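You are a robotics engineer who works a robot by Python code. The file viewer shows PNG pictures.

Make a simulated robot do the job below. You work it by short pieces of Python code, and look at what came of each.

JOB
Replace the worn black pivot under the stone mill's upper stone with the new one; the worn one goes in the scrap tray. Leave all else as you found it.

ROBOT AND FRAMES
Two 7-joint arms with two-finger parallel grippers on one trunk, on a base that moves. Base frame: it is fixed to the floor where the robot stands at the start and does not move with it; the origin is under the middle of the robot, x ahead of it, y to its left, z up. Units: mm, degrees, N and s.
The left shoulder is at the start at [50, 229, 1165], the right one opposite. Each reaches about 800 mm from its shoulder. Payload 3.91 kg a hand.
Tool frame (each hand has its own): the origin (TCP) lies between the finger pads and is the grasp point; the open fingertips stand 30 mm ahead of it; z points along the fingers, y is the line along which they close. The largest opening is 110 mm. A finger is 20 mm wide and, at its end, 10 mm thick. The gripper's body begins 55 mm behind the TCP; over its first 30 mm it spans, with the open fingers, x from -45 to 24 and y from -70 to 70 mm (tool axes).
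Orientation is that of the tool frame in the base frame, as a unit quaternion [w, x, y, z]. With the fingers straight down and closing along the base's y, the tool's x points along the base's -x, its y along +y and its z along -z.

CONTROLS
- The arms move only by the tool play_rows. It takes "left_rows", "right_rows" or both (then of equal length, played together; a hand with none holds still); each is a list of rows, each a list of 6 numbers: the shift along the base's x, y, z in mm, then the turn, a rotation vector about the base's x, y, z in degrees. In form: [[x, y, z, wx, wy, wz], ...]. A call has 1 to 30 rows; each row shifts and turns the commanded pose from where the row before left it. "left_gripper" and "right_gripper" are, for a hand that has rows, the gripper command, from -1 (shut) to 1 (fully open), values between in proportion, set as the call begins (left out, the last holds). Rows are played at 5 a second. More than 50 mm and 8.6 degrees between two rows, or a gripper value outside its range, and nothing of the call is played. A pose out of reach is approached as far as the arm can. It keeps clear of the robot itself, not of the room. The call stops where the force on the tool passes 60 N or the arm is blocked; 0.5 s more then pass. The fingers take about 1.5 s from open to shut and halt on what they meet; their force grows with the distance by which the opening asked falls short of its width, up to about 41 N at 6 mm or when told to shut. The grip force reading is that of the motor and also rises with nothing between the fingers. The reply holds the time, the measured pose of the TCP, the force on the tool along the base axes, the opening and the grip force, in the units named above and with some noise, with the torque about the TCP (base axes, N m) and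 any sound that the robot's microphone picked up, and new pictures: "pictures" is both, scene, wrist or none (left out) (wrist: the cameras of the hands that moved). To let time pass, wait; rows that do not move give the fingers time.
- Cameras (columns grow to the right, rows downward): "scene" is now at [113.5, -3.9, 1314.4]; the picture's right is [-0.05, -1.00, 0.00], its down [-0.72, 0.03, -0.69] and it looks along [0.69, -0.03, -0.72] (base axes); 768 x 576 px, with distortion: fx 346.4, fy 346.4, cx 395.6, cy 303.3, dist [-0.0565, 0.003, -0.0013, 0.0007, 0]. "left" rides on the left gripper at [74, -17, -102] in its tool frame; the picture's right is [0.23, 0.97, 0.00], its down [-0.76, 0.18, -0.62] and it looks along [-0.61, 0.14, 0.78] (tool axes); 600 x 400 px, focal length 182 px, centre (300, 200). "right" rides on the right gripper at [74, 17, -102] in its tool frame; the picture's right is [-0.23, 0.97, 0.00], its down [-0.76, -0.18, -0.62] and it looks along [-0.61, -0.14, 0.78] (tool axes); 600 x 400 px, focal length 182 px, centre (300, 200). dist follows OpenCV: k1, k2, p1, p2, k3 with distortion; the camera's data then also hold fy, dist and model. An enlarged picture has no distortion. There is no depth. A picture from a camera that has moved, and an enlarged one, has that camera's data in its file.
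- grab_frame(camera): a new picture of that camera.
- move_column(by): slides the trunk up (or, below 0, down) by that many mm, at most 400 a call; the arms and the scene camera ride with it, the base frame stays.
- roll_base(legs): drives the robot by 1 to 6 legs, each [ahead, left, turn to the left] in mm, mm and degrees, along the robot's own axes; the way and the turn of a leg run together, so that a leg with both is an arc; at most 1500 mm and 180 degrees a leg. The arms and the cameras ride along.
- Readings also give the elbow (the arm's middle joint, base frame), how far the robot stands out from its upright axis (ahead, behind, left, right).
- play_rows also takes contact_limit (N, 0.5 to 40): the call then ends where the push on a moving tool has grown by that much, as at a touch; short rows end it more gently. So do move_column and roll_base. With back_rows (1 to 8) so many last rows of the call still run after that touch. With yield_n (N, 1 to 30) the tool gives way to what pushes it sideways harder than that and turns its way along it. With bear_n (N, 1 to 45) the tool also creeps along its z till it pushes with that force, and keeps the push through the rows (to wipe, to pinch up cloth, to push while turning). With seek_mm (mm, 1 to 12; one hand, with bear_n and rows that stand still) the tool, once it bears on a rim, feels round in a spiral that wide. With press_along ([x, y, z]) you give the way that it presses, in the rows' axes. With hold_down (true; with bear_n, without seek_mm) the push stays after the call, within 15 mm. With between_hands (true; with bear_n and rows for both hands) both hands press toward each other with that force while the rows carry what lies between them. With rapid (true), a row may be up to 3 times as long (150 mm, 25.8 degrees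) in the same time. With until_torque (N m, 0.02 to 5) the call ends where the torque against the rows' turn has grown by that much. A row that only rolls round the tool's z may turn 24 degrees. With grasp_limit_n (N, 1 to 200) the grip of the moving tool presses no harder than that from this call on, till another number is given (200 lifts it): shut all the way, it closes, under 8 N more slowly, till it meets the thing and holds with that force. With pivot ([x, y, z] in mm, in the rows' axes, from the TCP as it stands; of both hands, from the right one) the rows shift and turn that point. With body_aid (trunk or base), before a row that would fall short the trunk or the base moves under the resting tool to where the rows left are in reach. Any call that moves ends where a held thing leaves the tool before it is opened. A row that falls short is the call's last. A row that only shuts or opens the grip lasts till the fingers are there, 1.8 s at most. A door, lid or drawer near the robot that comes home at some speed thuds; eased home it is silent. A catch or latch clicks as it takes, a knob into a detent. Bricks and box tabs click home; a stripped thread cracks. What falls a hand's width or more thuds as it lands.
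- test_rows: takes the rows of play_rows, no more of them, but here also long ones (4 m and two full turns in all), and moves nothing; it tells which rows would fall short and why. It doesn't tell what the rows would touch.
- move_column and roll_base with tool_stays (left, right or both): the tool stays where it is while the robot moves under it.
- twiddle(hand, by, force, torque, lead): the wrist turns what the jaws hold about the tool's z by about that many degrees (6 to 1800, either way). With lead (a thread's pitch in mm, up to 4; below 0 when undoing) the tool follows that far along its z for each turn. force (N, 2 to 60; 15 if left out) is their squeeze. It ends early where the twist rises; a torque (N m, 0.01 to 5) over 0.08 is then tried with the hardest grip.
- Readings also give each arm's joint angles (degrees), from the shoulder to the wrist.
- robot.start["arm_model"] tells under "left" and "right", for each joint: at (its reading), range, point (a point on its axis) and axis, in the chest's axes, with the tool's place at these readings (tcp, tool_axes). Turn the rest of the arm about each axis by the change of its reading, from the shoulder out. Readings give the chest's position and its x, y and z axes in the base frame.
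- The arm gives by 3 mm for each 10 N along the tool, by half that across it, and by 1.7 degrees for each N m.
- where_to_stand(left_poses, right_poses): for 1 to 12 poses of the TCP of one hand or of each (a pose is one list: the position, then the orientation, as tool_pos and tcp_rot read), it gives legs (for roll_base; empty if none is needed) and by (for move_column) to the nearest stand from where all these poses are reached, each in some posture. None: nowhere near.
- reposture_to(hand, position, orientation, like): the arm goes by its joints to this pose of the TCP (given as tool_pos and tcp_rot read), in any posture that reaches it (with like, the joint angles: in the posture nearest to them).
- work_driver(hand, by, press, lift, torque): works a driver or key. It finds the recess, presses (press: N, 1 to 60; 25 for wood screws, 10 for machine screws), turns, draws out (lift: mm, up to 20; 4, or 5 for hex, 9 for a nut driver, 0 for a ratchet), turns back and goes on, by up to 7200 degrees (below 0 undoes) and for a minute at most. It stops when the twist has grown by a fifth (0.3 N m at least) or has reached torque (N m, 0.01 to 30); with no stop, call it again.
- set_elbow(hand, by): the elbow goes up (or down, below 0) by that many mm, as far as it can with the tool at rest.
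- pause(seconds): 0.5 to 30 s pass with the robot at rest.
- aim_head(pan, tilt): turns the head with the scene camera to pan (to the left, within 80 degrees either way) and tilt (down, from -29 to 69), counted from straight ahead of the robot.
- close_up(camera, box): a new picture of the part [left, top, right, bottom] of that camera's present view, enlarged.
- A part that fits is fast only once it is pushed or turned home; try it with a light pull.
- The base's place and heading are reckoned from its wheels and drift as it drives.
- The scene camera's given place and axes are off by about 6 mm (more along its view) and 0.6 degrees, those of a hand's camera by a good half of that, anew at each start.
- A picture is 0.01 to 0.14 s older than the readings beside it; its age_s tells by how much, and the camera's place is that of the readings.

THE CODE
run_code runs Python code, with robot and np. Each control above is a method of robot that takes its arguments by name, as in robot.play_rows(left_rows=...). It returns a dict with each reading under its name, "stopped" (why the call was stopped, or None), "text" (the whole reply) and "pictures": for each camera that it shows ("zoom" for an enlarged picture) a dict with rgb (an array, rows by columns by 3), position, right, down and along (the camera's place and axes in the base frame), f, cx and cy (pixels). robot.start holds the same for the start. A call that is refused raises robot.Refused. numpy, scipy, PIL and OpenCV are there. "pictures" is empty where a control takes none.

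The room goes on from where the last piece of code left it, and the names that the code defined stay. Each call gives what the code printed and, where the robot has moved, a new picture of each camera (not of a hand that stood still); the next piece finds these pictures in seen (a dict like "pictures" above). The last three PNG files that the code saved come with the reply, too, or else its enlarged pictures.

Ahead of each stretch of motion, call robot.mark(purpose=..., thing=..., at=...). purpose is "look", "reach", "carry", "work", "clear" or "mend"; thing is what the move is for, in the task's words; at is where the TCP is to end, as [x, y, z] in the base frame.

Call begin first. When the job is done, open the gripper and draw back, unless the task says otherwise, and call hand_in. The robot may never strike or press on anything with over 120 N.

Request:
begin()

```text
The code runs in /workdir/runs/start0.
t: 0.0
left_tool_pos: [297.0, 190.0, 1135.2]
left_tcp_rot: [0.0, 0.0, 1.0, 0.0]
left_wrist_force: [-0.9, -0.5, 0.7]
left_wrist_torque: [0.01, 0.01, 0.01]
left_finger_gap: 109.9
left_gripper_force: 0.1
left_joint angles: [-15.5, 136.4, 42.7, 129.6, -43.7, 75.5, -122.3]
left_elbow: [126.0, 432.9, 1386.8]
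right_tool_pos: [406.7, -89.5, 1078.8]
right_tcp_rot: [0.0, 0.0, 1.0, -0.001]
right_wrist_force: [0.7, 0.3, 0.0]
right_wrist_torque: [-0.01, 0.01, -0.01]
right_finger_gap: 109.9
right_gripper_force: 0.1
right_joint angles: [92.3, 29.8, -73.7, 106.6, -82.9, 106.1, -101.9]
right_elbow: [327.4, -368.7, 1182.3]
trunk travel left (down, up): [-385.0, 118.0]
robot x, y, heading: [-0.2, -0.7, -0.2]
stands out: [452.0, 295.0, 504.0, 430.0]
chest position: [0.3, 0.0, 1164.5]
chest axes: [[1.0, 0.0, 0.0], [0.0, 1.0, 0.0], [0.0, 0.0, 1.0]]
head pan, tilt: [-2.7, 46.3]
at 0 s; pictures: scene, right, left
```

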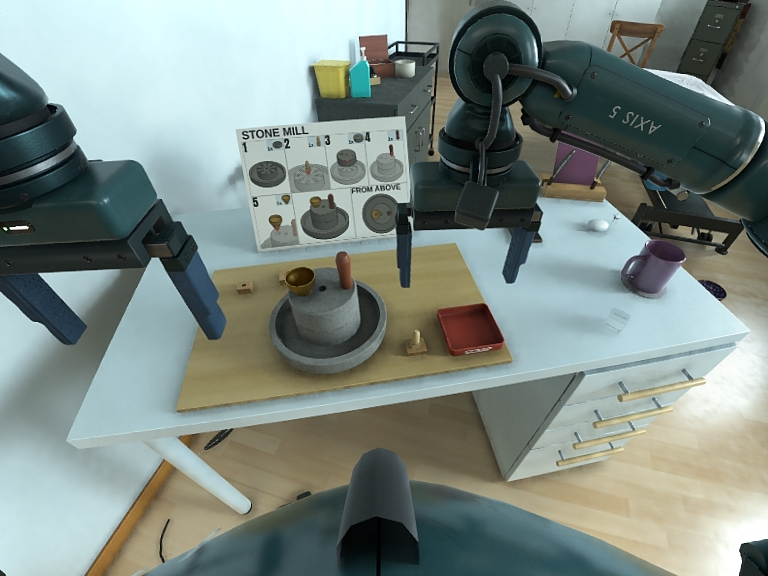

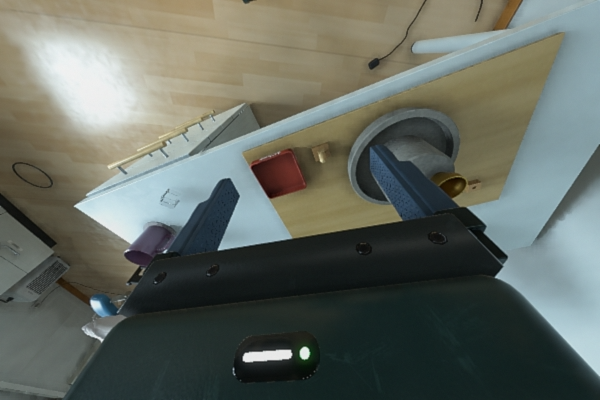

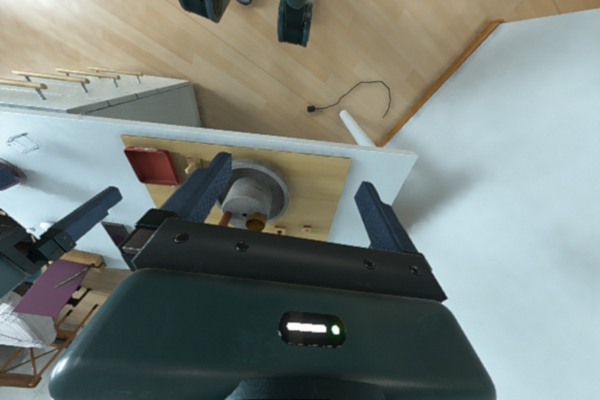

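```python
from PIL import Image
import json
def sv(p,name):
    Image.fromarray(np.asarray(p['rgb']).astype('uint8')).save(name)
def cu(cam,box,name):
    r=robot.close_up(camera=cam,box=box)
    p=r['pictures']['zoom']; sv(p,name); return p
z1=cu('scene',[230,110,420,255],'z1.png')
z2=cu('scene',[250,240,410,380],'z2.png')
z3=cu('scene',[390,290,520,380],'z3.png')
print({k:(v if k!='rgb' else v.shape) for k,v in z1.items()})
print(robot.start.keys()); print(robot.start['arm_model'])
print({k:(v if k!='rgb' else v.shape) for k,v in robot.start['pictures']['scene'].items()})
```

```text
{'position': array([ 113.5,   -3.9, 1314.4]), 'right': array([-0.0467, -0.9989,  0.    ]), 'down': array([-0.7227,  0.0338, -0.6904]), 'along': array([ 0.6896, -0.0323, -0.7235]), 'f': 1322.5, 'cx': 663.1, 'cy': 760.3, 'age_s': 0.025, 'rgb': (576, 768, 3)}
dict_keys(['stopped', 'text', 't', 'left_tool_pos', 'left_tcp_rot', 'left_wrist_force', 'left_wrist_torque', 'left_finger_gap', 'left_gripper_force', 'left_joint angles', 'left_elbow', 'right_tool_pos', 'right_tcp_rot', 'right_wrist_force', 'right_wrist_torque', 'right_finger_gap', 'right_gripper_force', 'right_joint angles', 'right_elbow', 'trunk travel left (down, up)', 'robot x, y, heading', 'stands out', 'chest position', 'chest axes', 'head pan, tilt', 'pictures', 'arm_model'])
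{'left': {'at': [-15.5, 136.45, 42.72, 129.61, -43.71, 75.55, -122.35], 'range': [[-66.0, 170.0], [-23.0, 147.0], [-147.0, 147.0], [2.0, 144.0], [-164.0, 164.0], [-115.0, 115.0], [-172.0, 172.0]], 'point': [[50.0, 164.6, 0.0], [50.0, 229.0, 0.0], [68.0, 293.1, 65.0], [126.7, 432.8, 221.6], [190.0, 358.6, 211.6], [295.7, 191.7, 160.7], [295.7, 191.7, 105.7]], 'axis': [[0.0, -1.0, 0.0], [0.9636, 0.0, -0.2672], [-0.1936, -0.689, -0.6984], [0.5185, 0.5325, -0.6691], [-0.5182, 0.8181, 0.2495], [0.8448, 0.5351, 0.0], [-0.0001, 0.0001, 1.0]], 'slides': [False, False, False, False, False, False, False], 'tcp': [295.7, 191.7, -29.3], 'tool_axes': [[-1.0, 0.0, -0.0001], [0.0, 1.0, -0.0001], [0.0001, -0.0001, -1.0]]}, 'right': {'at': [92.33, 29.83, -73.66, 106.6, -82.85, 106.13, -101.92], 'range': [[-66.0, 170.0], [-23.0, 147.0], [-147.0, 147.0], [2.0, 144.0], [-164.0, 164.0], [-115.0, 115.0], [-172.0, 172.0]], 'point': [[50.0, -164.6, 0.0], [50.0, -229.0, 0.0], [130.6, -275.3, 3.3], [328.0, -366.5, 16.9], [366.3, -281.1, 46.0], [406.8, -89.3, 102.7], [406.8, -89.3, 47.7]], 'axis': [[0.0, -1.0, 0.0], [0.0406, 0.0, -0.9992], [0.8668, -0.4974, 0.0352], [-0.1788, -0.2441, 0.9531], [0.1984, 0.9399, 0.2779], [-0.9784, 0.2066, -0.0001], [0.0001, 0.0, -1.0]], 'slides': [False, False, False, False, False, False, False], 'tcp': [406.8, -89.3, -87.3], 'tool_axes': [[-1.0, 0.0, -0.0001], [0.0, 1.0, 0.0], [0.0001, 0.0, -1.0]]}}
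{'position': array([ 113.5,   -3.9, 1314.4]), 'right': array([-0.0467, -0.9989,  0.    ]), 'down': array([-0.7227,  0.0338, -0.6904]), 'along': array([ 0.6896, -0.0323, -0.7235]), 'f': 346.4, 'cx': 395.6, 'cy': 303.3, 'fy': 346.4, 'dist': array([-0.0565,  0.003 , -0.0013,  0.0007,  0.    ]), 'model': 'radial', 'age_s': 0.025, 'rgb': (576, 768, 3)}
at 0 s; pictures: z1.png, z2.png, z3.png
```

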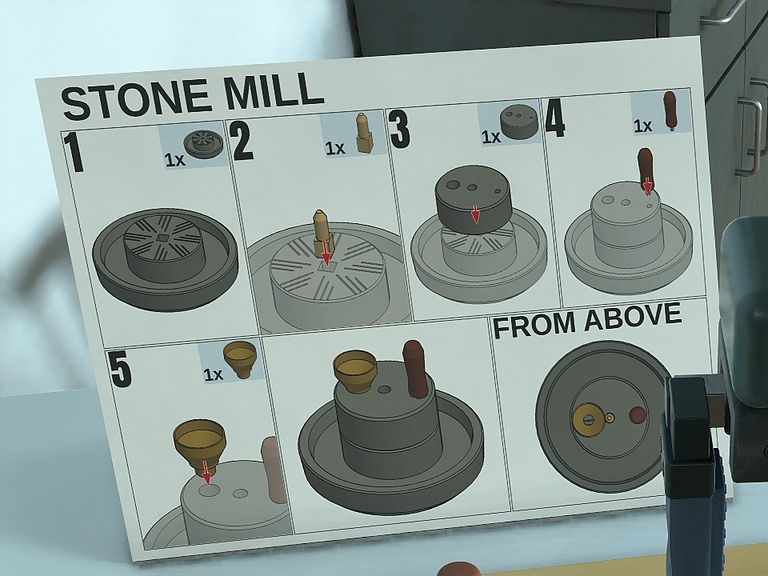

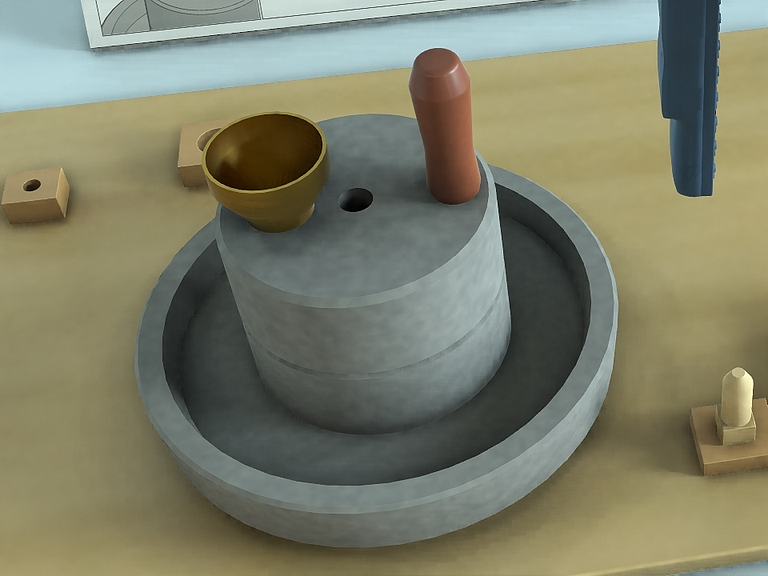

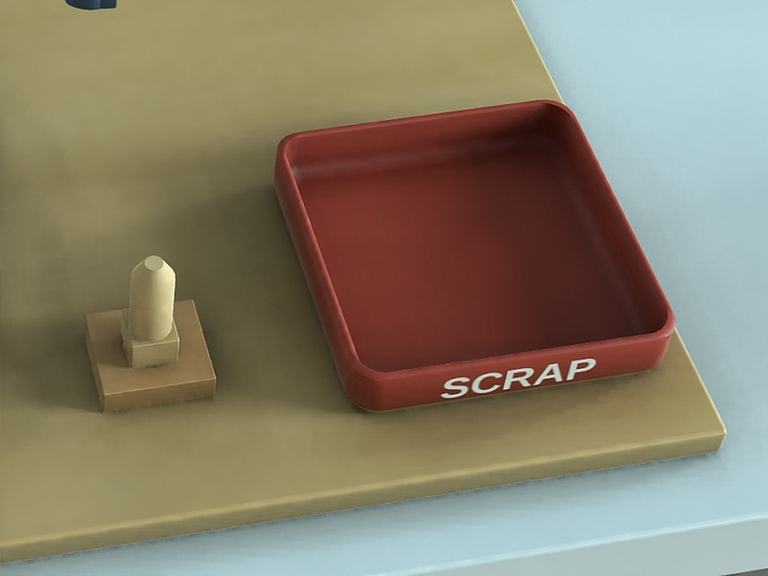

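```python
z4=cu('scene',[220,255,320,330],'z4.png')
z5=cu('right',[330,90,510,225],'z5.png')
z6=cu('left',[200,150,320,240],'z6.png')
for z in (z4,z5,z6): print({k:(v if k!='rgb' else v.shape) for k,v in z.items()})
```

```text
{'position': array([ 113.5,   -3.9, 1314.4]), 'right': array([-0.0467, -0.9989,  0.    ]), 'down': array([-0.7227,  0.0338, -0.6904]), 'along': array([ 0.6896, -0.0323, -0.7235]), 'f': 2591.2, 'cx': 1335.5, 'cy': 369.1, 'age_s': 0.025, 'rgb': (576, 768, 3)}
{'position': array([ 332.5,  -71.7, 1180.8]), 'right': array([ 0.227 ,  0.9739, -0.0012]), 'down': array([ 0.7619, -0.1767,  0.6231]), 'along': array([ 0.6067, -0.1423, -0.782 ]), 'f': 538.1, 'cx': -55.6, 'cy': 325.9, 'age_s': 0.038, 'rgb': (400, 600, 3)}
{'position': array([ 223. ,  174.7, 1238.9]), 'right': array([-0.2267,  0.9739,  0.    ]), 'down': array([0.7619, 0.1773, 0.623 ]), 'along': array([ 0.6067,  0.1413, -0.7822]), 'f': 807.1, 'cx': 477.8, 'cy': 222.2, 'age_s': 0.023, 'rgb': (400, 600, 3)}
at 0 s; pictures: z4.png, z5.png, z6.png
```

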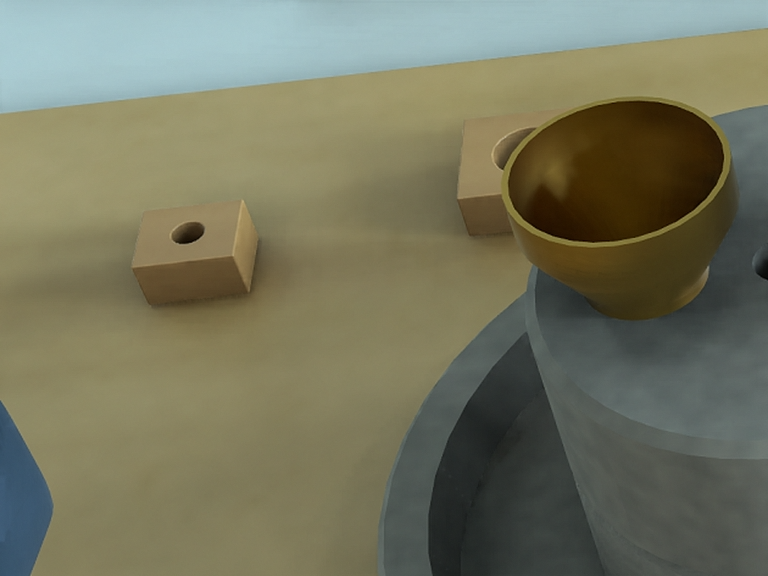

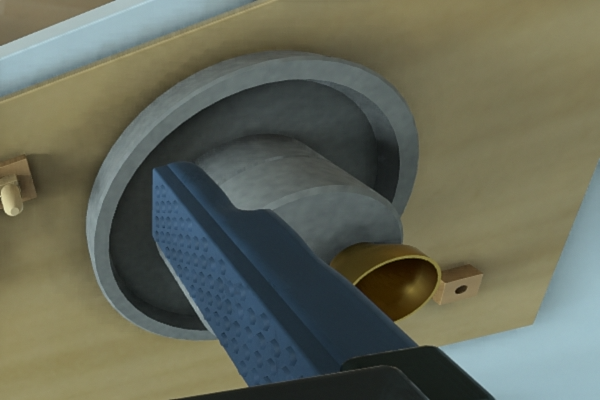

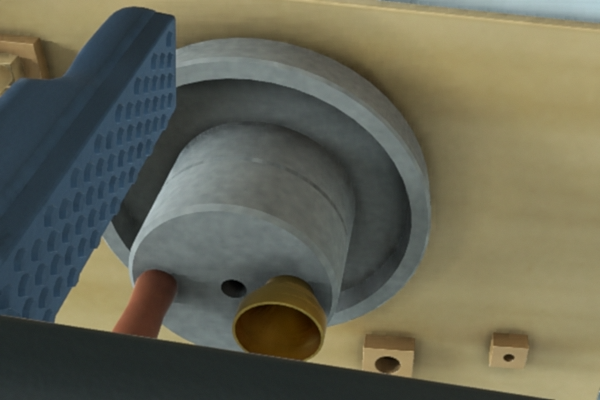

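```python
c1=cu('scene',[280,125,370,195],'c1.png')
c2=cu('scene',[340,122,415,240],'c2.png')
c3=cu('scene',[248,185,358,255],'c3.png')
```

```text
at 0 s; pictures: c1.png, c2.png, c3.png
```

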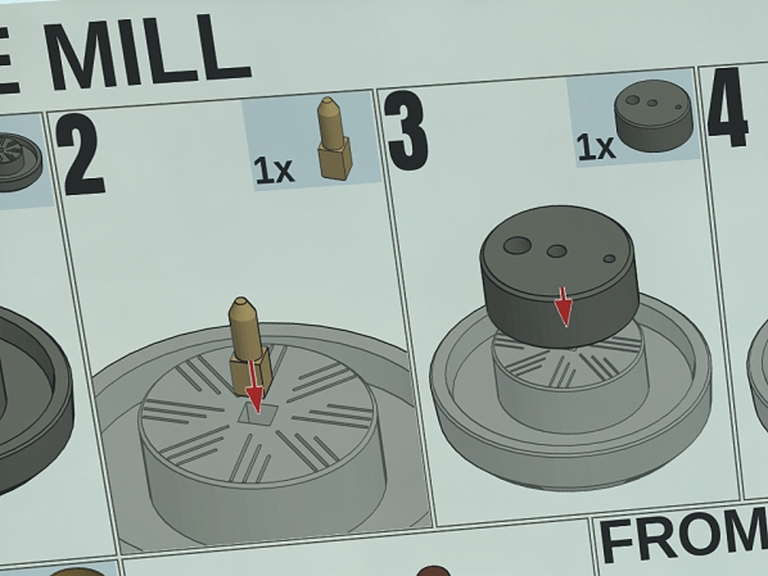

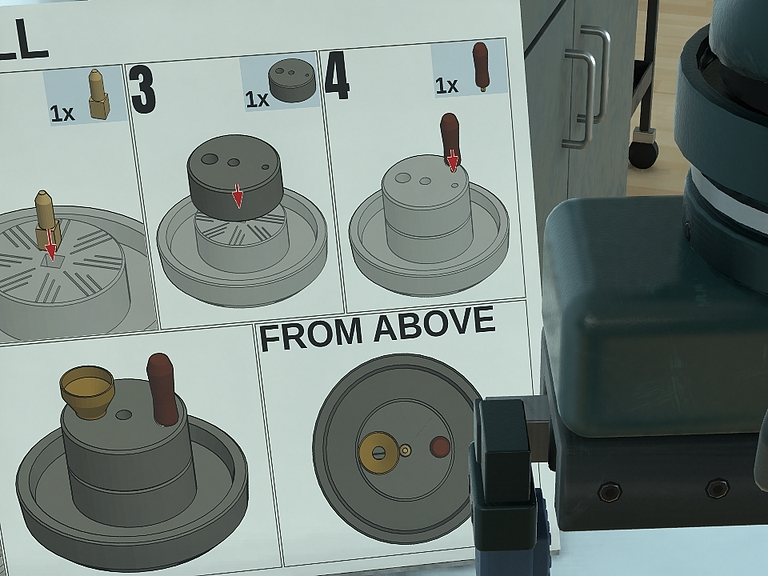

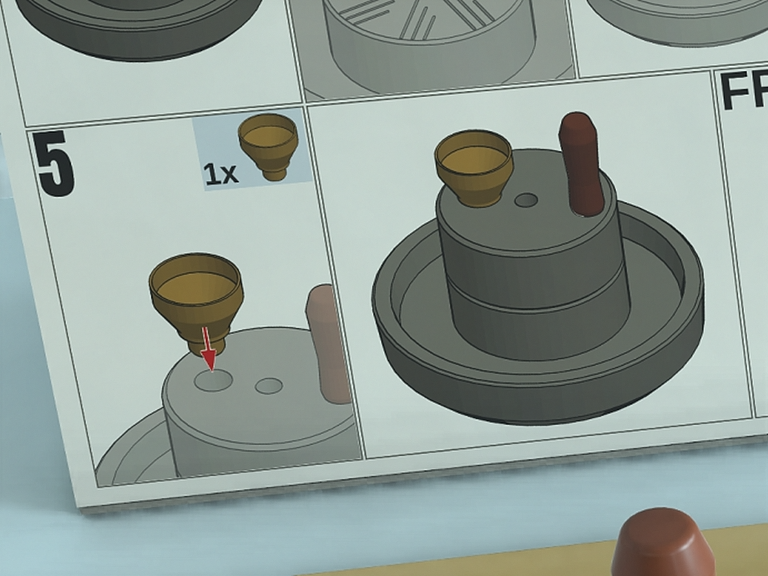

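```python
import cv2
from scipy.optimize import least_squares
from scipy.spatial.transform import Rotation as Rot
np.set_printoptions(precision=2,suppress=True,linewidth=160)
def ray(p,u,v):
    if 'dist' in p and p['dist'] is not None:
        K=np.array([[p['f'],0,p['cx']],[0,p.get('fy',p['f']),p['cy']],[0,0,1]])
        x,y=cv2.undistortPoints(np.array([[[u,v]]],float),K,np.array(p['dist']))[0,0]
    else:
        x=(u-p['cx'])/p['f']; y=(v-p['cy'])/p['f']
    d=np.array(p['along'])+x*np.array(p['right'])+y*np.array(p['down'])
    return np.array(p['position'],float),d/np.linalg.norm(d)
def proj(p,P):
    P=np.atleast_2d(np.array(P,float))-np.array(p['position'])
    x=P@np.array(p['right']); y=P@np.array(p['down']); z=P@np.array(p['along'])
    x=x/z;y=y/z
    if 'dist' in p and p['dist'] is not None:
        k1,k2,p1,p2,k3=p['dist']; r2=x*x+y*y; s=1+k1*r2+k2*r2*r2+k3*r2**3
        x,y=x*s+2*p1*x*y+p2*(r2+2*x*x), y*s+p1*(r2+2*y*y)+2*p2*x*y
    return np.c_[p['cx']+p['f']*x,p['cy']+p['f']*y]
def tri(*obs):
    A=np.zeros((3,3));b=np.zeros(3);R=[]
    for p,u,v in obs:
        o,d=ray(p,u,v);M=np.eye(3)-np.outer(d,d);A+=M;b+=M@o;R.append((o,M))
    X=np.linalg.solve(A,b)
    return X,[round(float(np.linalg.norm(M@(X-o))),1) for o,M in R]
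def onz(p,u,v,z):
    o,d=ray(p,u,v);return o+d*(z-o[2])/d[2]
print('centre hole',tri((z2,355.5,199.5),(z6,233,288)))
print('small holder',tri((z4,187,232.5),(z5,461,289.5),(z6,508.5,357)), tri((z5,461,289.5),(z6,508.5,357)))
z7=cu('right',[240,125,350,205],'z7.png')
z8=cu('left',[115,130,225,200],'z8.png')
z9=cu('scene',[395,320,440,362],'z9.png')
```

```text
centre hole (array([574.91, 107.76, 882.86]), [5.0, 5.0])
small holder (array([701.75, 313.85, 783.99]), [7.2, 1.8, 5.4]) (array([702.25, 312.2 , 788.52]), [1.7, 1.7])
at 0 s; pictures: z7.png, z8.png, z9.png
```

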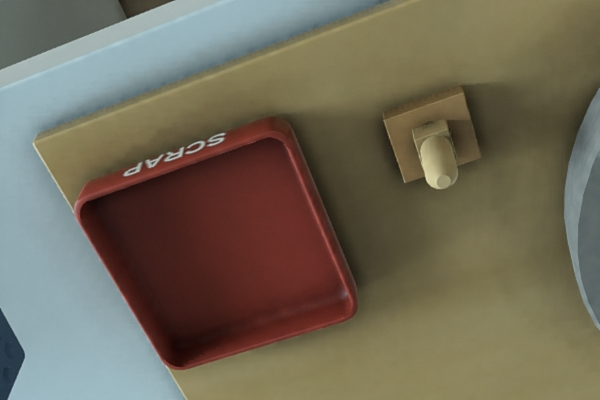

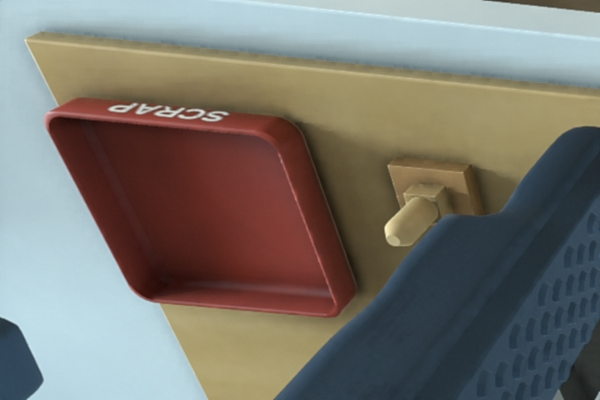

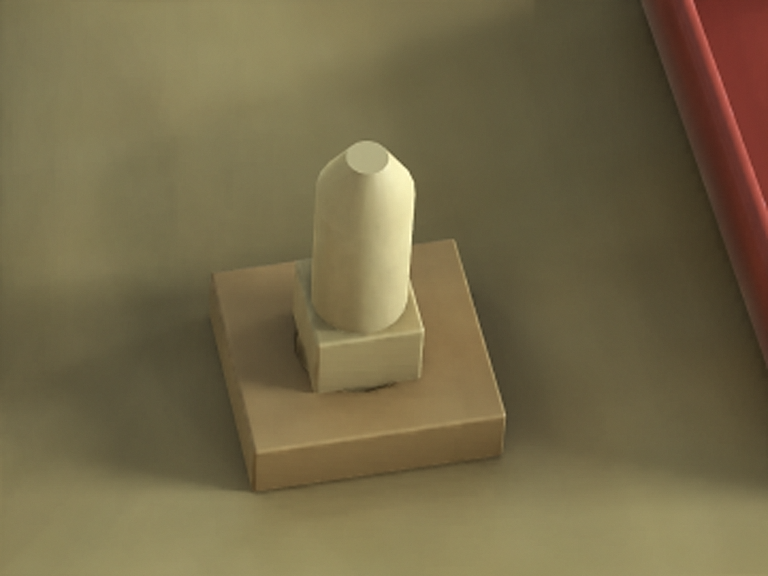

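```python
def mont(ims,name,cols=2):
    h=max(i.shape[0] for i in ims);w=max(i.shape[1] for i in ims)
    rows=(len(ims)+cols-1)//cols
    M=np.zeros((h*rows,w*cols,3),'uint8')
    for k,i in enumerate(ims): M[(k//cols)*h:(k//cols)*h+i.shape[0],(k%cols)*w:(k%cols)*w+i.shape[1]]=i
    Image.fromarray(M).save(name)
a1=cu('scene',[55,360,195,465],'a1.png')
a2=cu('left',[325,130,430,200],'a2.png')
a3=cu('right',[500,5,600,72],'a3.png')
```

```text
at 0 s; pictures: a1.png, a2.png, a3.png
```

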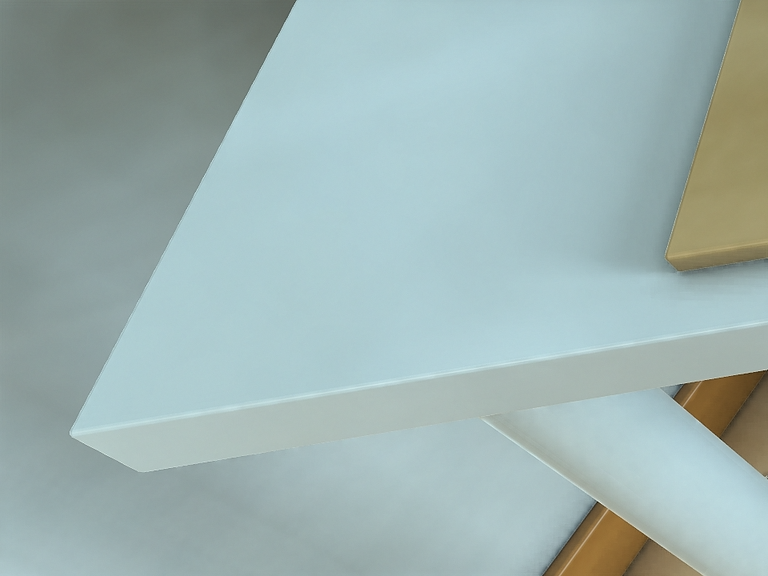

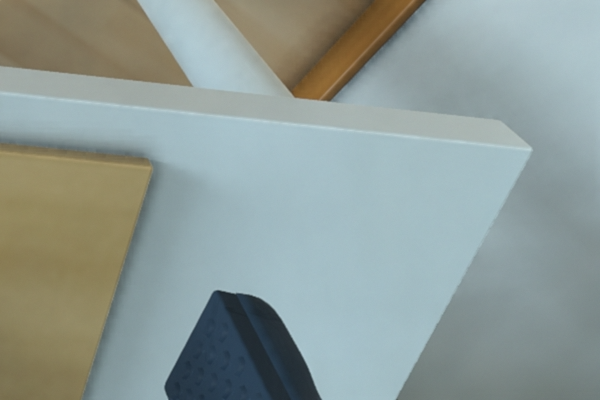

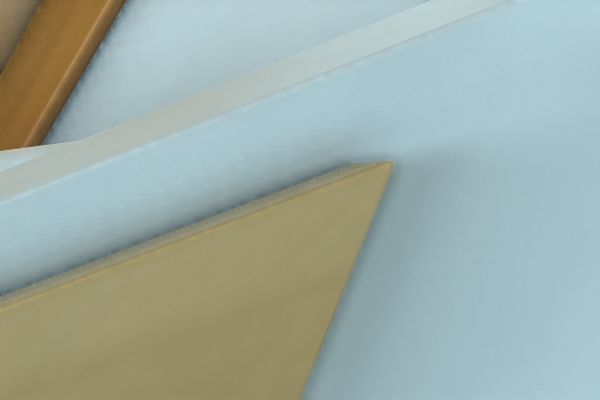

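```python
b1=cu('scene',[590,230,760,358],'b1.png')
b2=cu('left',[0,115,105,185],'b2.png')
b3=cu('right',[65,170,200,260],'b3.png')
```

```text
at 0 s; pictures: b1.png, b2.png, b3.png
```

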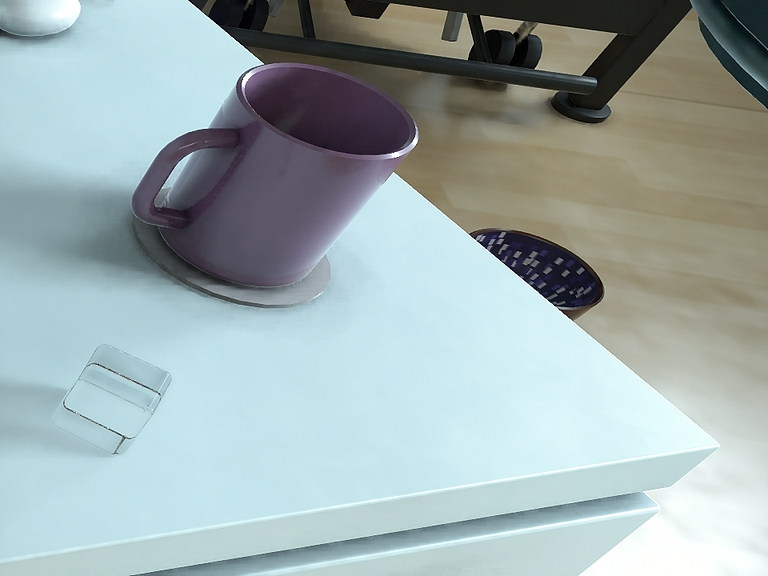

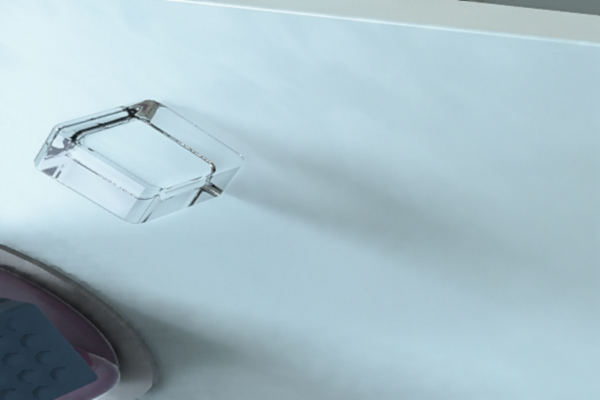

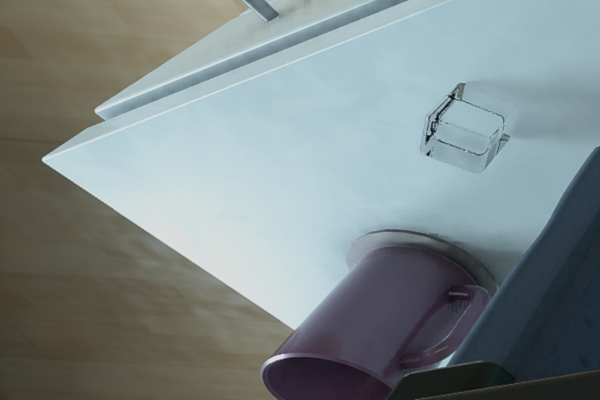

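```python
f1=cu('scene',[385,215,535,300],'f1.png')
f2=cu('scene',[20,260,240,360],'f2.png')
f3=cu('right',[185,125,430,260],'f3.png')
S=robot.start
def R_of(q): return Rot.from_quat([q[1],q[2],q[3],q[0]]).as_matrix()
for h,p in (('right',f1),('left',f2),('right',f3)):
    T=np.array(S[h+'_tool_pos']);R=R_of(S[h+'_tcp_rot'])
    print(h,proj(p,[T+R@np.array([x,y,30]) for y in (55,-55) for x in (10,0,-10)]))
```

```text
right [[132.47 421.6 ]
 [129.02 391.29]
 [125.7  362.02]
 [623.59 405.15]
 [611.69 375.38]
 [600.19 346.63]]
left [[211.5  374.65]
 [236.29 343.21]
 [259.83 313.35]
 [665.46 358.27]
 [678.47 327.66]
 [690.85 298.55]]
right [[446.86  88.65]
 [446.91 117.84]
 [446.95 144.65]
 [117.59 158.92]
 [130.24 182.57]
 [141.95 204.47]]
at 0 s; pictures: f1.png, f2.png, f3.png
```

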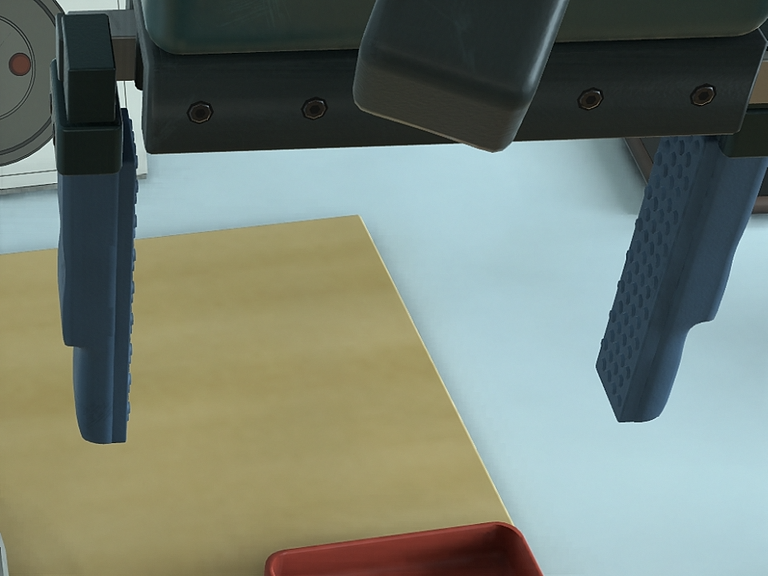

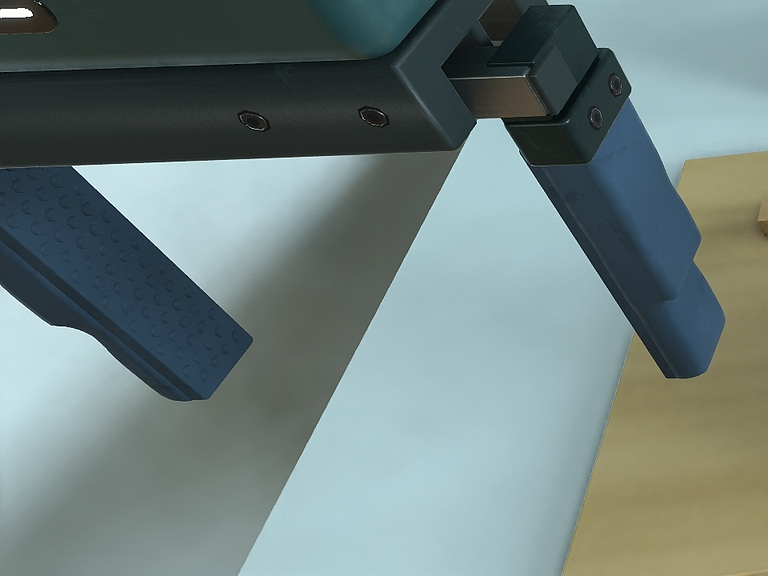

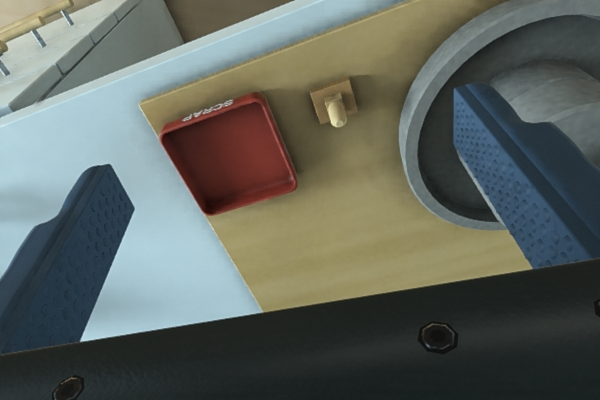

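```python
OBS=[]  # (cam,pic,name,u,v,sig_px)
def ob(cam,p,name,u,v,s=2.0): OBS.append((cam,p,name,u,v,s))
for o in [('scene',z9,'ntip',367,157,4),('right',z7,'ntip',444,182),('left',z8,'ntip',393,240),
 ('scene',z3,'bFR',726,432),('right',z7,'bFR',33,143),('left',z8,'bFR',25,40),
 ('scene',z9,'hBL',213,273,4),('scene',z9,'hBR',455,239,4),('scene',z9,'hFR',505,414,4),('scene',z9,'hFL',256,455,4),
 ('right',z7,'hFR',383,117),('right',z7,'hFL',463,91),('right',z7,'hBL',481,157),('right',z7,'hBR',404,183),('left',z8,'hFR',388,165),('left',z8,'hFL',466,170),
 ('scene',z4,'sh',187,232.5),('right',z5,'sh',461,289.5,1),('left',z6,'sh',508.5,357,1),
 ('scene',z2,'ch',355.5,199.5),('left',z6,'ch',233,288,1),
 ('scene',a1,'bFL',666,257),('left',a2,'bFL',152,167),('right',a3,'bFL',392,162),
 ('scene',a1,'tFL',70,433),('left',a2,'tFL',532,149),
 ('scene',b1,'tFR',719,447),('right',b3,'tFR',42,159),
 ('scene',f2,'bBL',686,160),('right',z5,'bBL',534,323),('scene',f1,'bBR',358,215)]: ob(*o)
FOBS=[]
def fo(cam,p,hand,sx,sy,u,v,St=S): FOBS.append((cam,p,np.array(St[hand+'_tool_pos']),R_of(St[hand+'_tcp_rot']),sx,sy,u,v))
fo('scene',f1,'right',1,1,126,442);fo('scene',f1,'right',1,-1,618,422);fo('scene',f1,'right',-1,-1,596,366)
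fo('scene',f2,'left',1,1,208,399);fo('scene',f2,'left',-1,1,253,340);fo('scene',f2,'left',1,-1,667,378)
fo('right',f3,'right',1,1,453.5,88);fo('right',f3,'right',-1,1,454,143);fo('right',f3,'right',1,-1,109,164);fo('right',f3,'right',-1,-1,134,208)
fo('left',z6,'left',1,-1,174,16);fo('left',z6,'left',-1,-1,176,108);fo('left',a2,'left',1,1,216,290);fo('left',a2,'left',-1,1,164,386)
CAMS=['scene','left','right']
CE={c:np.zeros(6) for c in CAMS}
def fix(cam,p,e=None):
    e=CE[cam] if e is None else e
    A=np.c_[p['right'],p['down'],p['along']]
    A2=A@Rot.from_rotvec(np.radians(e[3:])).as_matrix()
    q=dict(p);q['position']=np.array(p['position'])+A@e[:3];q['right'],q['down'],q['along']=A2.T
    return q
SAMEZ=[['bFR','bFL','bBL','bBR'],['tFL','tFR'],['hBL','hBR','hFR','hFL']]
KNOWN={}
def BA(verbose=True):
    global PT
    names=sorted({o[2] for o in OBS})
    X0=[]
    for n in names:
        L=[(o[1],o[3],o[4]) for o in OBS if o[2]==n]
        X0.append(tri(*L)[0] if len(L)>1 else onz(*L[0],770))
    def res(x,show=False):
        E={c:x[6*i:6*i+6] for i,c in enumerate(CAMS)};g=x[18:21];P=dict(zip(names,x[21:].reshape(-1,3)))
        r=[]
        for c,p,n,u,v,s in OBS:
            q=fix(c,p,E[c]);d=proj(q,P[n])[0]-[u,v]
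            dist=np.linalg.norm(P[n]-q['position'])
            sg=np.hypot(s*0.6,0.4/dist*p['f']);r+=list(d/sg)
            if show and np.linalg.norm(d/sg)>1.5: print(c,n,d,d/sg)
        for c,p,T,R,sx,sy,u,v in FOBS:
            X=T+R@np.array([sx*(10+g[0]),sy*(55+g[1]),30+g[2]]);q=fix(c,p,E[c]);d=proj(q,X)[0]-[u,v]
            sg=0.7/np.linalg.norm(X-q['position'])*p['f'];r+=list(d/sg)
            if show and np.linalg.norm(d/sg)>1.5: print(c,'fing',sx,sy,d,d/sg)
        r+=list(E['scene']/[4,4,7,.45,.45,.45])+list(E['left']/[2.2,2.2,4,.27,.27,.27])+list(E['right']/[2.2,2.2,4,.27,.27,.27])+list(g/[1,1,1.5])
        for G in SAMEZ:
            zs=np.array([P[n][2] for n in G if n in P]);r+=list((zs-zs.mean())/0.3)
        for n,(X,s) in KNOWN.items(): r+=list((P[n]-X)/s)
        return np.array(r)
    sol=least_squares(res,np.r_[np.zeros(21),np.ravel(X0)])
    x=sol.x;C=np.sqrt(np.diag(np.linalg.inv(sol.jac.T@sol.jac)))
    for i,c in enumerate(CAMS): CE[c]=x[6*i:6*i+6]
    PT=dict(zip(names,x[21:].reshape(-1,3)))
    if verbose:
        res(x,True);print('cost',2*sol.cost,len(sol.fun)-len(x));print(CE,x[18:21])
        for i,n in enumerate(names): print(n,PT[n],C[21+3*i:24+3*i])
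BA()
```

```text
right hFR [0.46 2.28] [0.31 1.55]
cost 26.40848353257785 61
{'scene': array([-1.19, -4.54, -0.96,  0.12,  0.28,  0.38]), 'left': array([ 0.41, -3.96, -5.16,  0.11, -0.24, -0.08]), 'right': array([-0.13, -0.26,  5.6 ,  0.27,  0.15,  0.31])} [-0.54  0.39 -0.8 ]
bBL [777.   407.86 770.1 ] [3.63 2.42 2.85]
bBR [ 852.76 -201.14  770.07] [3.85 1.86 2.85]
bFL [405.73 363.64 770.02] [1.58 1.67 2.83]
bFR [ 479.76 -247.03  770.09] [1.68 1.6  2.84]
ch [570.25 104.5  889.5 ] [2.34 0.67 2.71]
hBL [530.65 -42.3  780.69] [1.73 0.74 2.56]
hBR [535.22 -79.27 780.67] [1.75 0.81 2.56]
hFL [497.28 -45.85 780.62] [1.55 0.69 2.55]
hFR [502.03 -82.84 780.73] [1.57 0.78 2.55]
ntip [516.39 -62.25 824.35] [1.66 0.7  2.54]
sh [701.24 310.04 786.32] [2.74 1.63 3.01]
tFL [357.9  547.02 759.55] [1.89 3.14 3.52]
tFR [ 520.74 -803.79  759.56] [2.52 5.9  3.51]
at 0 s; pictures: none, as the robot has not moved
```

```python
def fitc(P):
    P=np.array(P);s=least_squares(lambda c:np.hypot(P[:,0]-c[0],P[:,1]-c[1])-c[2],[*P[:,:2].mean(0),20]);return s.x,np.abs(s.fun).max()
def circ(c,r,z,n=90): 
    t=np.linspace(0,2*np.pi,n);return np.c_[c[0]+r*np.cos(t),c[1]+r*np.sin(t),np.full(n,z)]
def overlay(p,curves,name=None,col=(255,0,0),scale=1):
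    im=np.ascontiguousarray(np.asarray(p['rgb']).astype('uint8')).copy()
    if scale!=1: im=cv2.resize(im,None,fx=scale,fy=scale,interpolation=cv2.INTER_CUBIC)
    for C in curves:
        uv=(proj(p,C)+.5)*scale-.5
        if len(uv)==1: cv2.drawMarker(im,tuple(np.round(uv[0]).astype(int).tolist()),col,cv2.MARKER_CROSS,8,1)
        else: cv2.polylines(im,[np.round(uv*16).astype(np.int32)],False,col,1,cv2.LINE_AA,4)
    if name: Image.fromarray(im).save(name)
    return im
Z2=fix('scene',z2);Z6=fix('left',z6);Z4=fix('scene',z4);Z5=fix('right',z5)
print('stone top',fitc([onz(Z2,u,v,889.5) for u,v in [(221,220),(232,255),(270,285),(330,296),(400,284),(455,253),(486,205),(478,163),(380,114),(340,117)]]))
print('hole',fitc([onz(Z2,u,v,889.5) for u,v in [(338.5,202),(373,197),(356,187.5),(355,212)]]))
for z in (905,910,915,920,925):
    print(z,'funnel',fitc([onz(Z4,u,v,z) for u,v in [(502,190),(530,232),(590,246),(660,234),(715,197),(732,155),(700,108),(640,97),(570,110),(525,140)]]),
      fitc([onz(Z6,u,v,z) for u,v in [(233,326),(250,306),(275,301),(305,311),(324,337),(305,358),(260,355)]]),
      fitc([onz(Z5,u,v,z) for u,v in [(355,282),(380,263),(410,255),(435,262),(441,278),(428,302),(400,319)]]))
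g1=cu('scene',[320,243,372,297],'g1.png')
g2=cu('scene',[275,258,335,303],'g2.png')
g3=cu('left',[215,190,290,240],'g3.png')
```

```text
stone top (array([570.45, 104.9 ,  57.76]), np.float64(0.5738872501452974))
hole (array([570.24, 104.32,   7.69]), np.float64(0.15811844697567246))
905 funnel (array([587.16, 143.15,  26.85]), np.float64(0.5271972652890078)) (array([584.81, 135.79,  25.81]), np.float64(1.1389897923481875)) (array([582.85, 152.35,  27.  ]), np.float64(0.9262761749794457))
910 funnel (array([581.46, 141.39,  26.53]), np.float64(0.5208183654713245)) (array([579.32, 136.35,  25.42]), np.float64(1.1220135135620524)) (array([578.3 , 148.21,  26.5 ]), np.float64(0.9092025180624432))
915 funnel (array([575.76, 139.62,  26.2 ]), np.float64(0.5144394654889624)) (array([573.84, 136.92,  25.04]), np.float64(1.1050372344774466)) (array([573.74, 144.06,  26.  ]), np.float64(0.8921288610103808))
920 funnel (array([570.06, 137.86,  25.88]), np.float64(0.5080605659221291)) (array([568.35, 137.48,  24.65]), np.float64(1.088060955769265)) (array([569.18, 139.91,  25.51]), np.float64(0.875055204085637))
925 funnel (array([564.36, 136.09,  25.55]), np.float64(0.5016816659296595)) (array([562.87, 138.05,  24.27]), np.float64(1.0710846775521574)) (array([564.63, 135.77,  25.01]), np.float64(0.8579815471389871))
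at 0 s; pictures: g1.png, g2.png, g3.png
```

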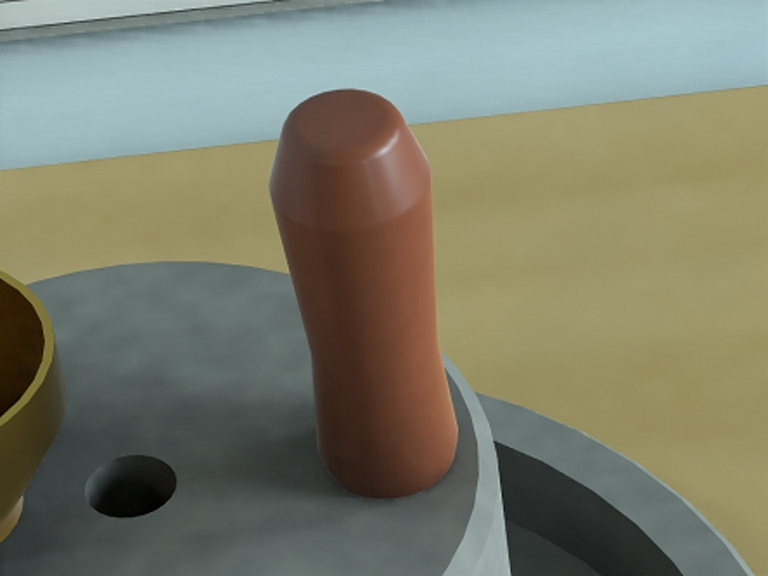

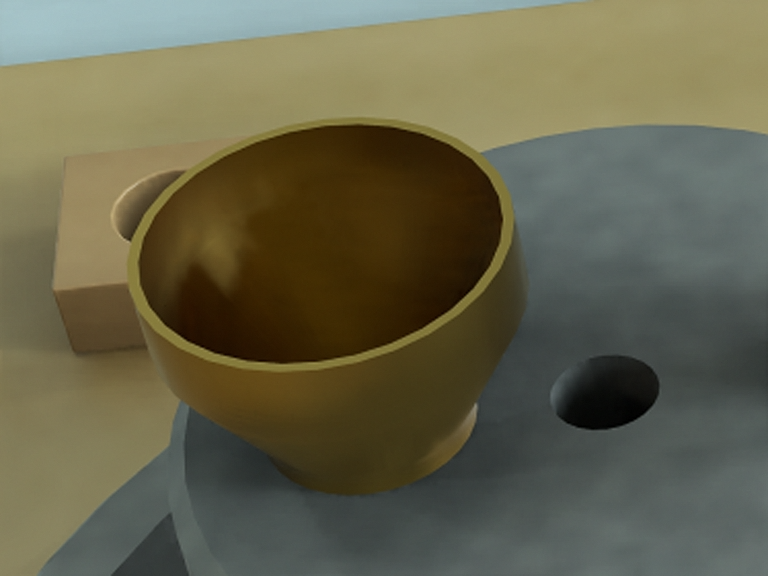

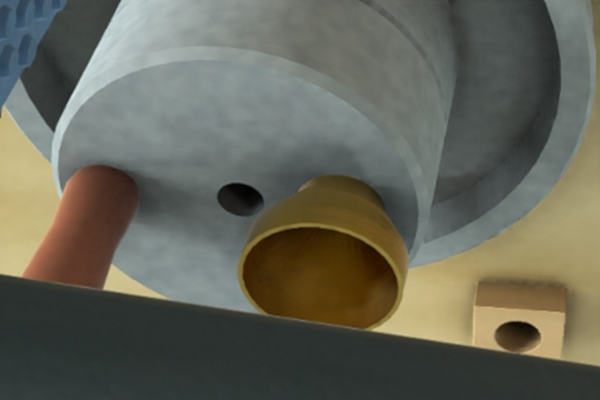

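```python
C0=np.array([570.3,104.6])
def oncyl(p,u,v,c,r):
    o,d=ray(p,u,v);a=d[:2]@d[:2];b=2*d[:2]@(o[:2]-c);cc=(o[:2]-c)@(o[:2]-c)-r*r
    return o+d*(-b-np.sqrt(b*b-4*a*cc))/2/a
def onaxis(p,u,v,c):
    o,d=ray(p,u,v);t=-(d[:2]@(o[:2]-np.array(c[:2])))/(d[:2]@d[:2]);return o+d*t
print('chamfer',oncyl(Z2,335,308,C0,60),'seam',oncyl(Z2,360,378,C0,60),oncyl(Z2,300,368,C0,60),'foot',oncyl(Z2,365,434,C0,60))
for u,v in [(240,315),(505,275)]: X=onaxis(Z2,u,v,C0);print('sil',X,np.linalg.norm(X[:2]-C0))
for z in (805,810,815,820,825): print(z,'pan',fitc([onz(Z2,u,v,z) for u,v in [(140,350),(160,425),(240,490),(350,508),(470,478),(570,400),(613,305),(590,230),(520,178),(190,250)]]))
G1=fix('scene',g1)
hb=fitc([onz(G1,u,v,889.5) for u,v in [(322,462),(345,489),(385,498),(430,485),(455,455)]]);print('handle base',hb,'top',onaxis(G1,345,122,hb[0]))
Z3=fix('scene',z3);Z7=fix('right',z7);Z8=fix('left',z8);Z9=fix('scene',z9)
print('tray',tri((Z3,672,325),(Z7,76,207),(Z8,46,118)))
for u,v in [(280,137),(560,99),(678,332),(352,380)]: print(onz(Z3,u,v,792))
print('big holder',onz(Z6,387.5,365,786))
print('pivot sq bottom',onz(Z9,318,393,780.7),onz(Z9,420,378,780.7))
for z in (790,791,792,793): print(z,[onz(Z9,u,v,z) for u,v in [(319,343),(424,328),(297,262)]])
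overlay(Z2,[circ(C0,58,889.5),circ(C0,60,887),circ(C0,60,840),circ(C0,110,817)],'o1.png');
```

```text
chamfer [510.4  108.09 884.99] seam [510.3  104.76 839.06] [516.57 131.31 840.09] foot [510.43 108.62 798.55]
sil [548.48 161.87 841.08] 61.289976120101365
sil [576.45  43.45 830.73] 61.461536695366796
805 pan (array([580.1 , 106.46, 113.16]), np.float64(3.189859390317423))
810 pan (array([575.58, 105.39, 112.05]), np.float64(3.1587833988921545))
815 pan (array([571.06, 104.33, 110.95]), np.float64(3.1277074000193323))
820 pan (array([566.54, 103.27, 109.85]), np.float64(3.0966314075272408))
825 pan (array([562.02, 102.2 , 108.75]), np.float64(3.0655554176214963))
handle base (array([576.3 ,  61.33,  11.36]), np.float64(0.07725177045372789)) top [576.36  60.89 959.94]
tray (array([ 505.9 , -230.97,  793.24]), [0.3, 0.3, 0.2])
[ 596.82 -116.2   792.  ]
[ 609.71 -219.37  792.  ]
[ 504.14 -232.99  792.  ]
[ 491.12 -124.42  792.  ]
big holder [734.22 213.83 786.  ]
pivot sq bottom [507.88 -56.2  780.7 ] [509.74 -71.32 780.7 ]
790 [array([509.95, -56.21, 790.  ]), array([511.8 , -71.64, 790.  ]), array([524.84, -54.3 , 790.  ])]
791 [array([509.21, -56.11, 791.  ]), array([511.05, -71.51, 791.  ]), array([524.06, -54.2 , 791.  ])]
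792 [array([508.46, -56.01, 792.  ]), array([510.3 , -71.38, 792.  ]), array([523.29, -54.1 , 792.  ])]
793 [array([507.72, -55.91, 793.  ]), array([509.55, -71.25, 793.  ]), array([522.52, -54.  , 793.  ])]
at 0 s; pictures: o1.png
```

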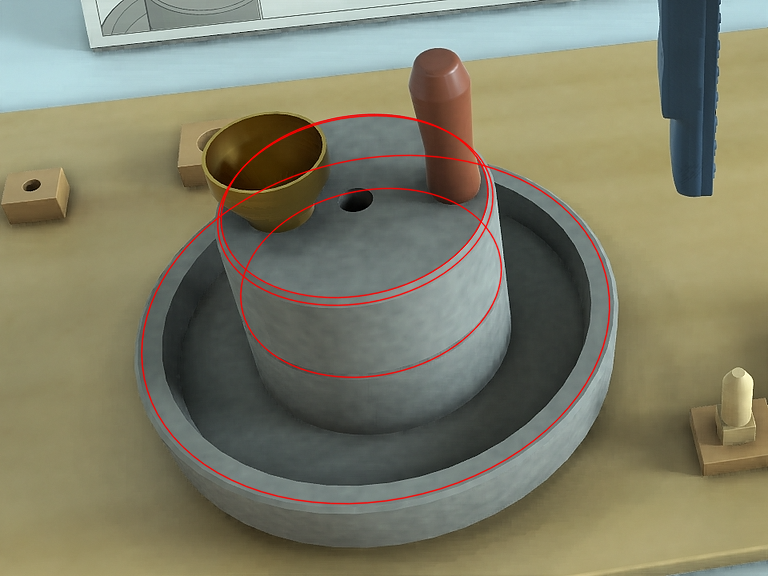

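```python
L0=fix('left',S['pictures']['left']);SC0=fix('scene',S['pictures']['scene'])
print('wall',onz(L0,378,143,0),onz(L0,498,21,0),onz(SC0,100,575,0),onz(SC0,192,440,0))
print('card',onz(SC0,258,251,760),onz(SC0,400,238,760))
def q_of(R):
    x,y,z,w=Rot.from_matrix(R).as_quat();return [float(w),float(x),float(y),float(z)]
def Rpinch(side,th):
    # side=+1 left hand (stands at +y), -1 right
    t=np.radians(th);z=np.array([0,-side*np.sin(t),-np.cos(t)]);x=np.array([0,-side*np.cos(t),np.sin(t)])
    return np.c_[x,np.cross(z,x),z]
TH=30;GAP=70;RS=61
def pinch(side,c,zc,off=0):
    R=Rpinch(side,TH);yc=np.sqrt(RS**2-(GAP/2)**2)+off
    return np.array([c[0],c[1]+side*yc,zc])-R@np.array([9.5,0,29.5]),R
PARK=np.array([482,306.])
def pose(T,R): return [float(v) for v in T]+q_of(R)
RV=Rpinch(-1,0)
lp=[pose(*pinch(1,c,z)) for c,z in ((C0,869),(C0,920),(PARK,920),(PARK,799))]
rp=[pose(*pinch(-1,c,z)) for c,z in ((C0,869),(C0,920),(PARK,920),(PARK,799))]+[pose([570,104,873],RV),pose([550,-173,825],RV),pose([516,-62,824],RV)]
print(np.array(lp),np.array(rp))
print(robot.where_to_stand(left_poses=lp,right_poses=rp)['text'])
def long_rows(T,R,poses):
    rows=[]
    for p in poses:
        T2=np.array(p[:3]);R2=R_of(p[3:]);rows.append([*(T2-T),*np.degrees(Rot.from_matrix(R2@R.T).as_rotvec())]);T,R=T2,R2
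    return np.array(rows).tolist()
lr=long_rows(np.array(S['left_tool_pos']),R_of(S['left_tcp_rot']),[pose(*pinch(1,C0,960,30))]+lp)
rr=long_rows(np.array(S['right_tool_pos']),R_of(S['right_tcp_rot']),[pose(*pinch(-1,C0,960,30))]+rp[:4])
print(robot.test_rows(left_rows=lr,right_rows=rr))
```

```text
wall [558.45 805.3    0.  ] [-129.75 1079.55    0.  ] [237.48 929.86   0.  ] [680.9  765.83  -0.  ]
card [861.52 321.02 760.  ] [896.08 -57.21 760.  ]
[[570.3  177.54 889.8    0.18   0.68  -0.68   0.18]
 [570.3  177.54 940.8    0.18   0.68  -0.68   0.18]
 [482.   378.94 940.8    0.18   0.68  -0.68   0.18]
 [482.   378.94 819.8    0.18   0.68  -0.68   0.18]] [[ 570.3    31.66  889.8    -0.18    0.68    0.68    0.18]
 [ 570.3    31.66  940.8    -0.18    0.68    0.68    0.18]
 [ 482.    233.06  940.8    -0.18    0.68    0.68    0.18]
 [ 482.    233.06  819.8    -0.18    0.68    0.68    0.18]
 [ 570.    104.    873.      0.      0.71    0.71    0.  ]
 [ 550.   -173.    825.      0.      0.71    0.71    0.  ]
 [ 516.    -62.    824.      0.      0.71    0.71    0.  ]]
legs: [[150.0, 75.0, 0.0]]
by: 0.0
{'stopped': None, 'text': 'left hand would fall short: row 2, 3, 5 (row 2: joint 1, 2 at its end (1 is at the shoulder); short by 97.0 mm and 0.0 degrees; another posture of the arm reaches the last pose; with body_aid the robot looks for a place from which the rows are in reach)', 'left hand would fall short': 'row 2, 3, 5 (row 2: joint 1, 2 at its end (1 is at the shoulder); short by 97.0 mm and 0.0 degrees; another posture of the arm reaches the last pose; with body_aid the robot looks for a place from which the rows are in reach)', 'pictures': {}}
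at 0 s; pictures: scene
```

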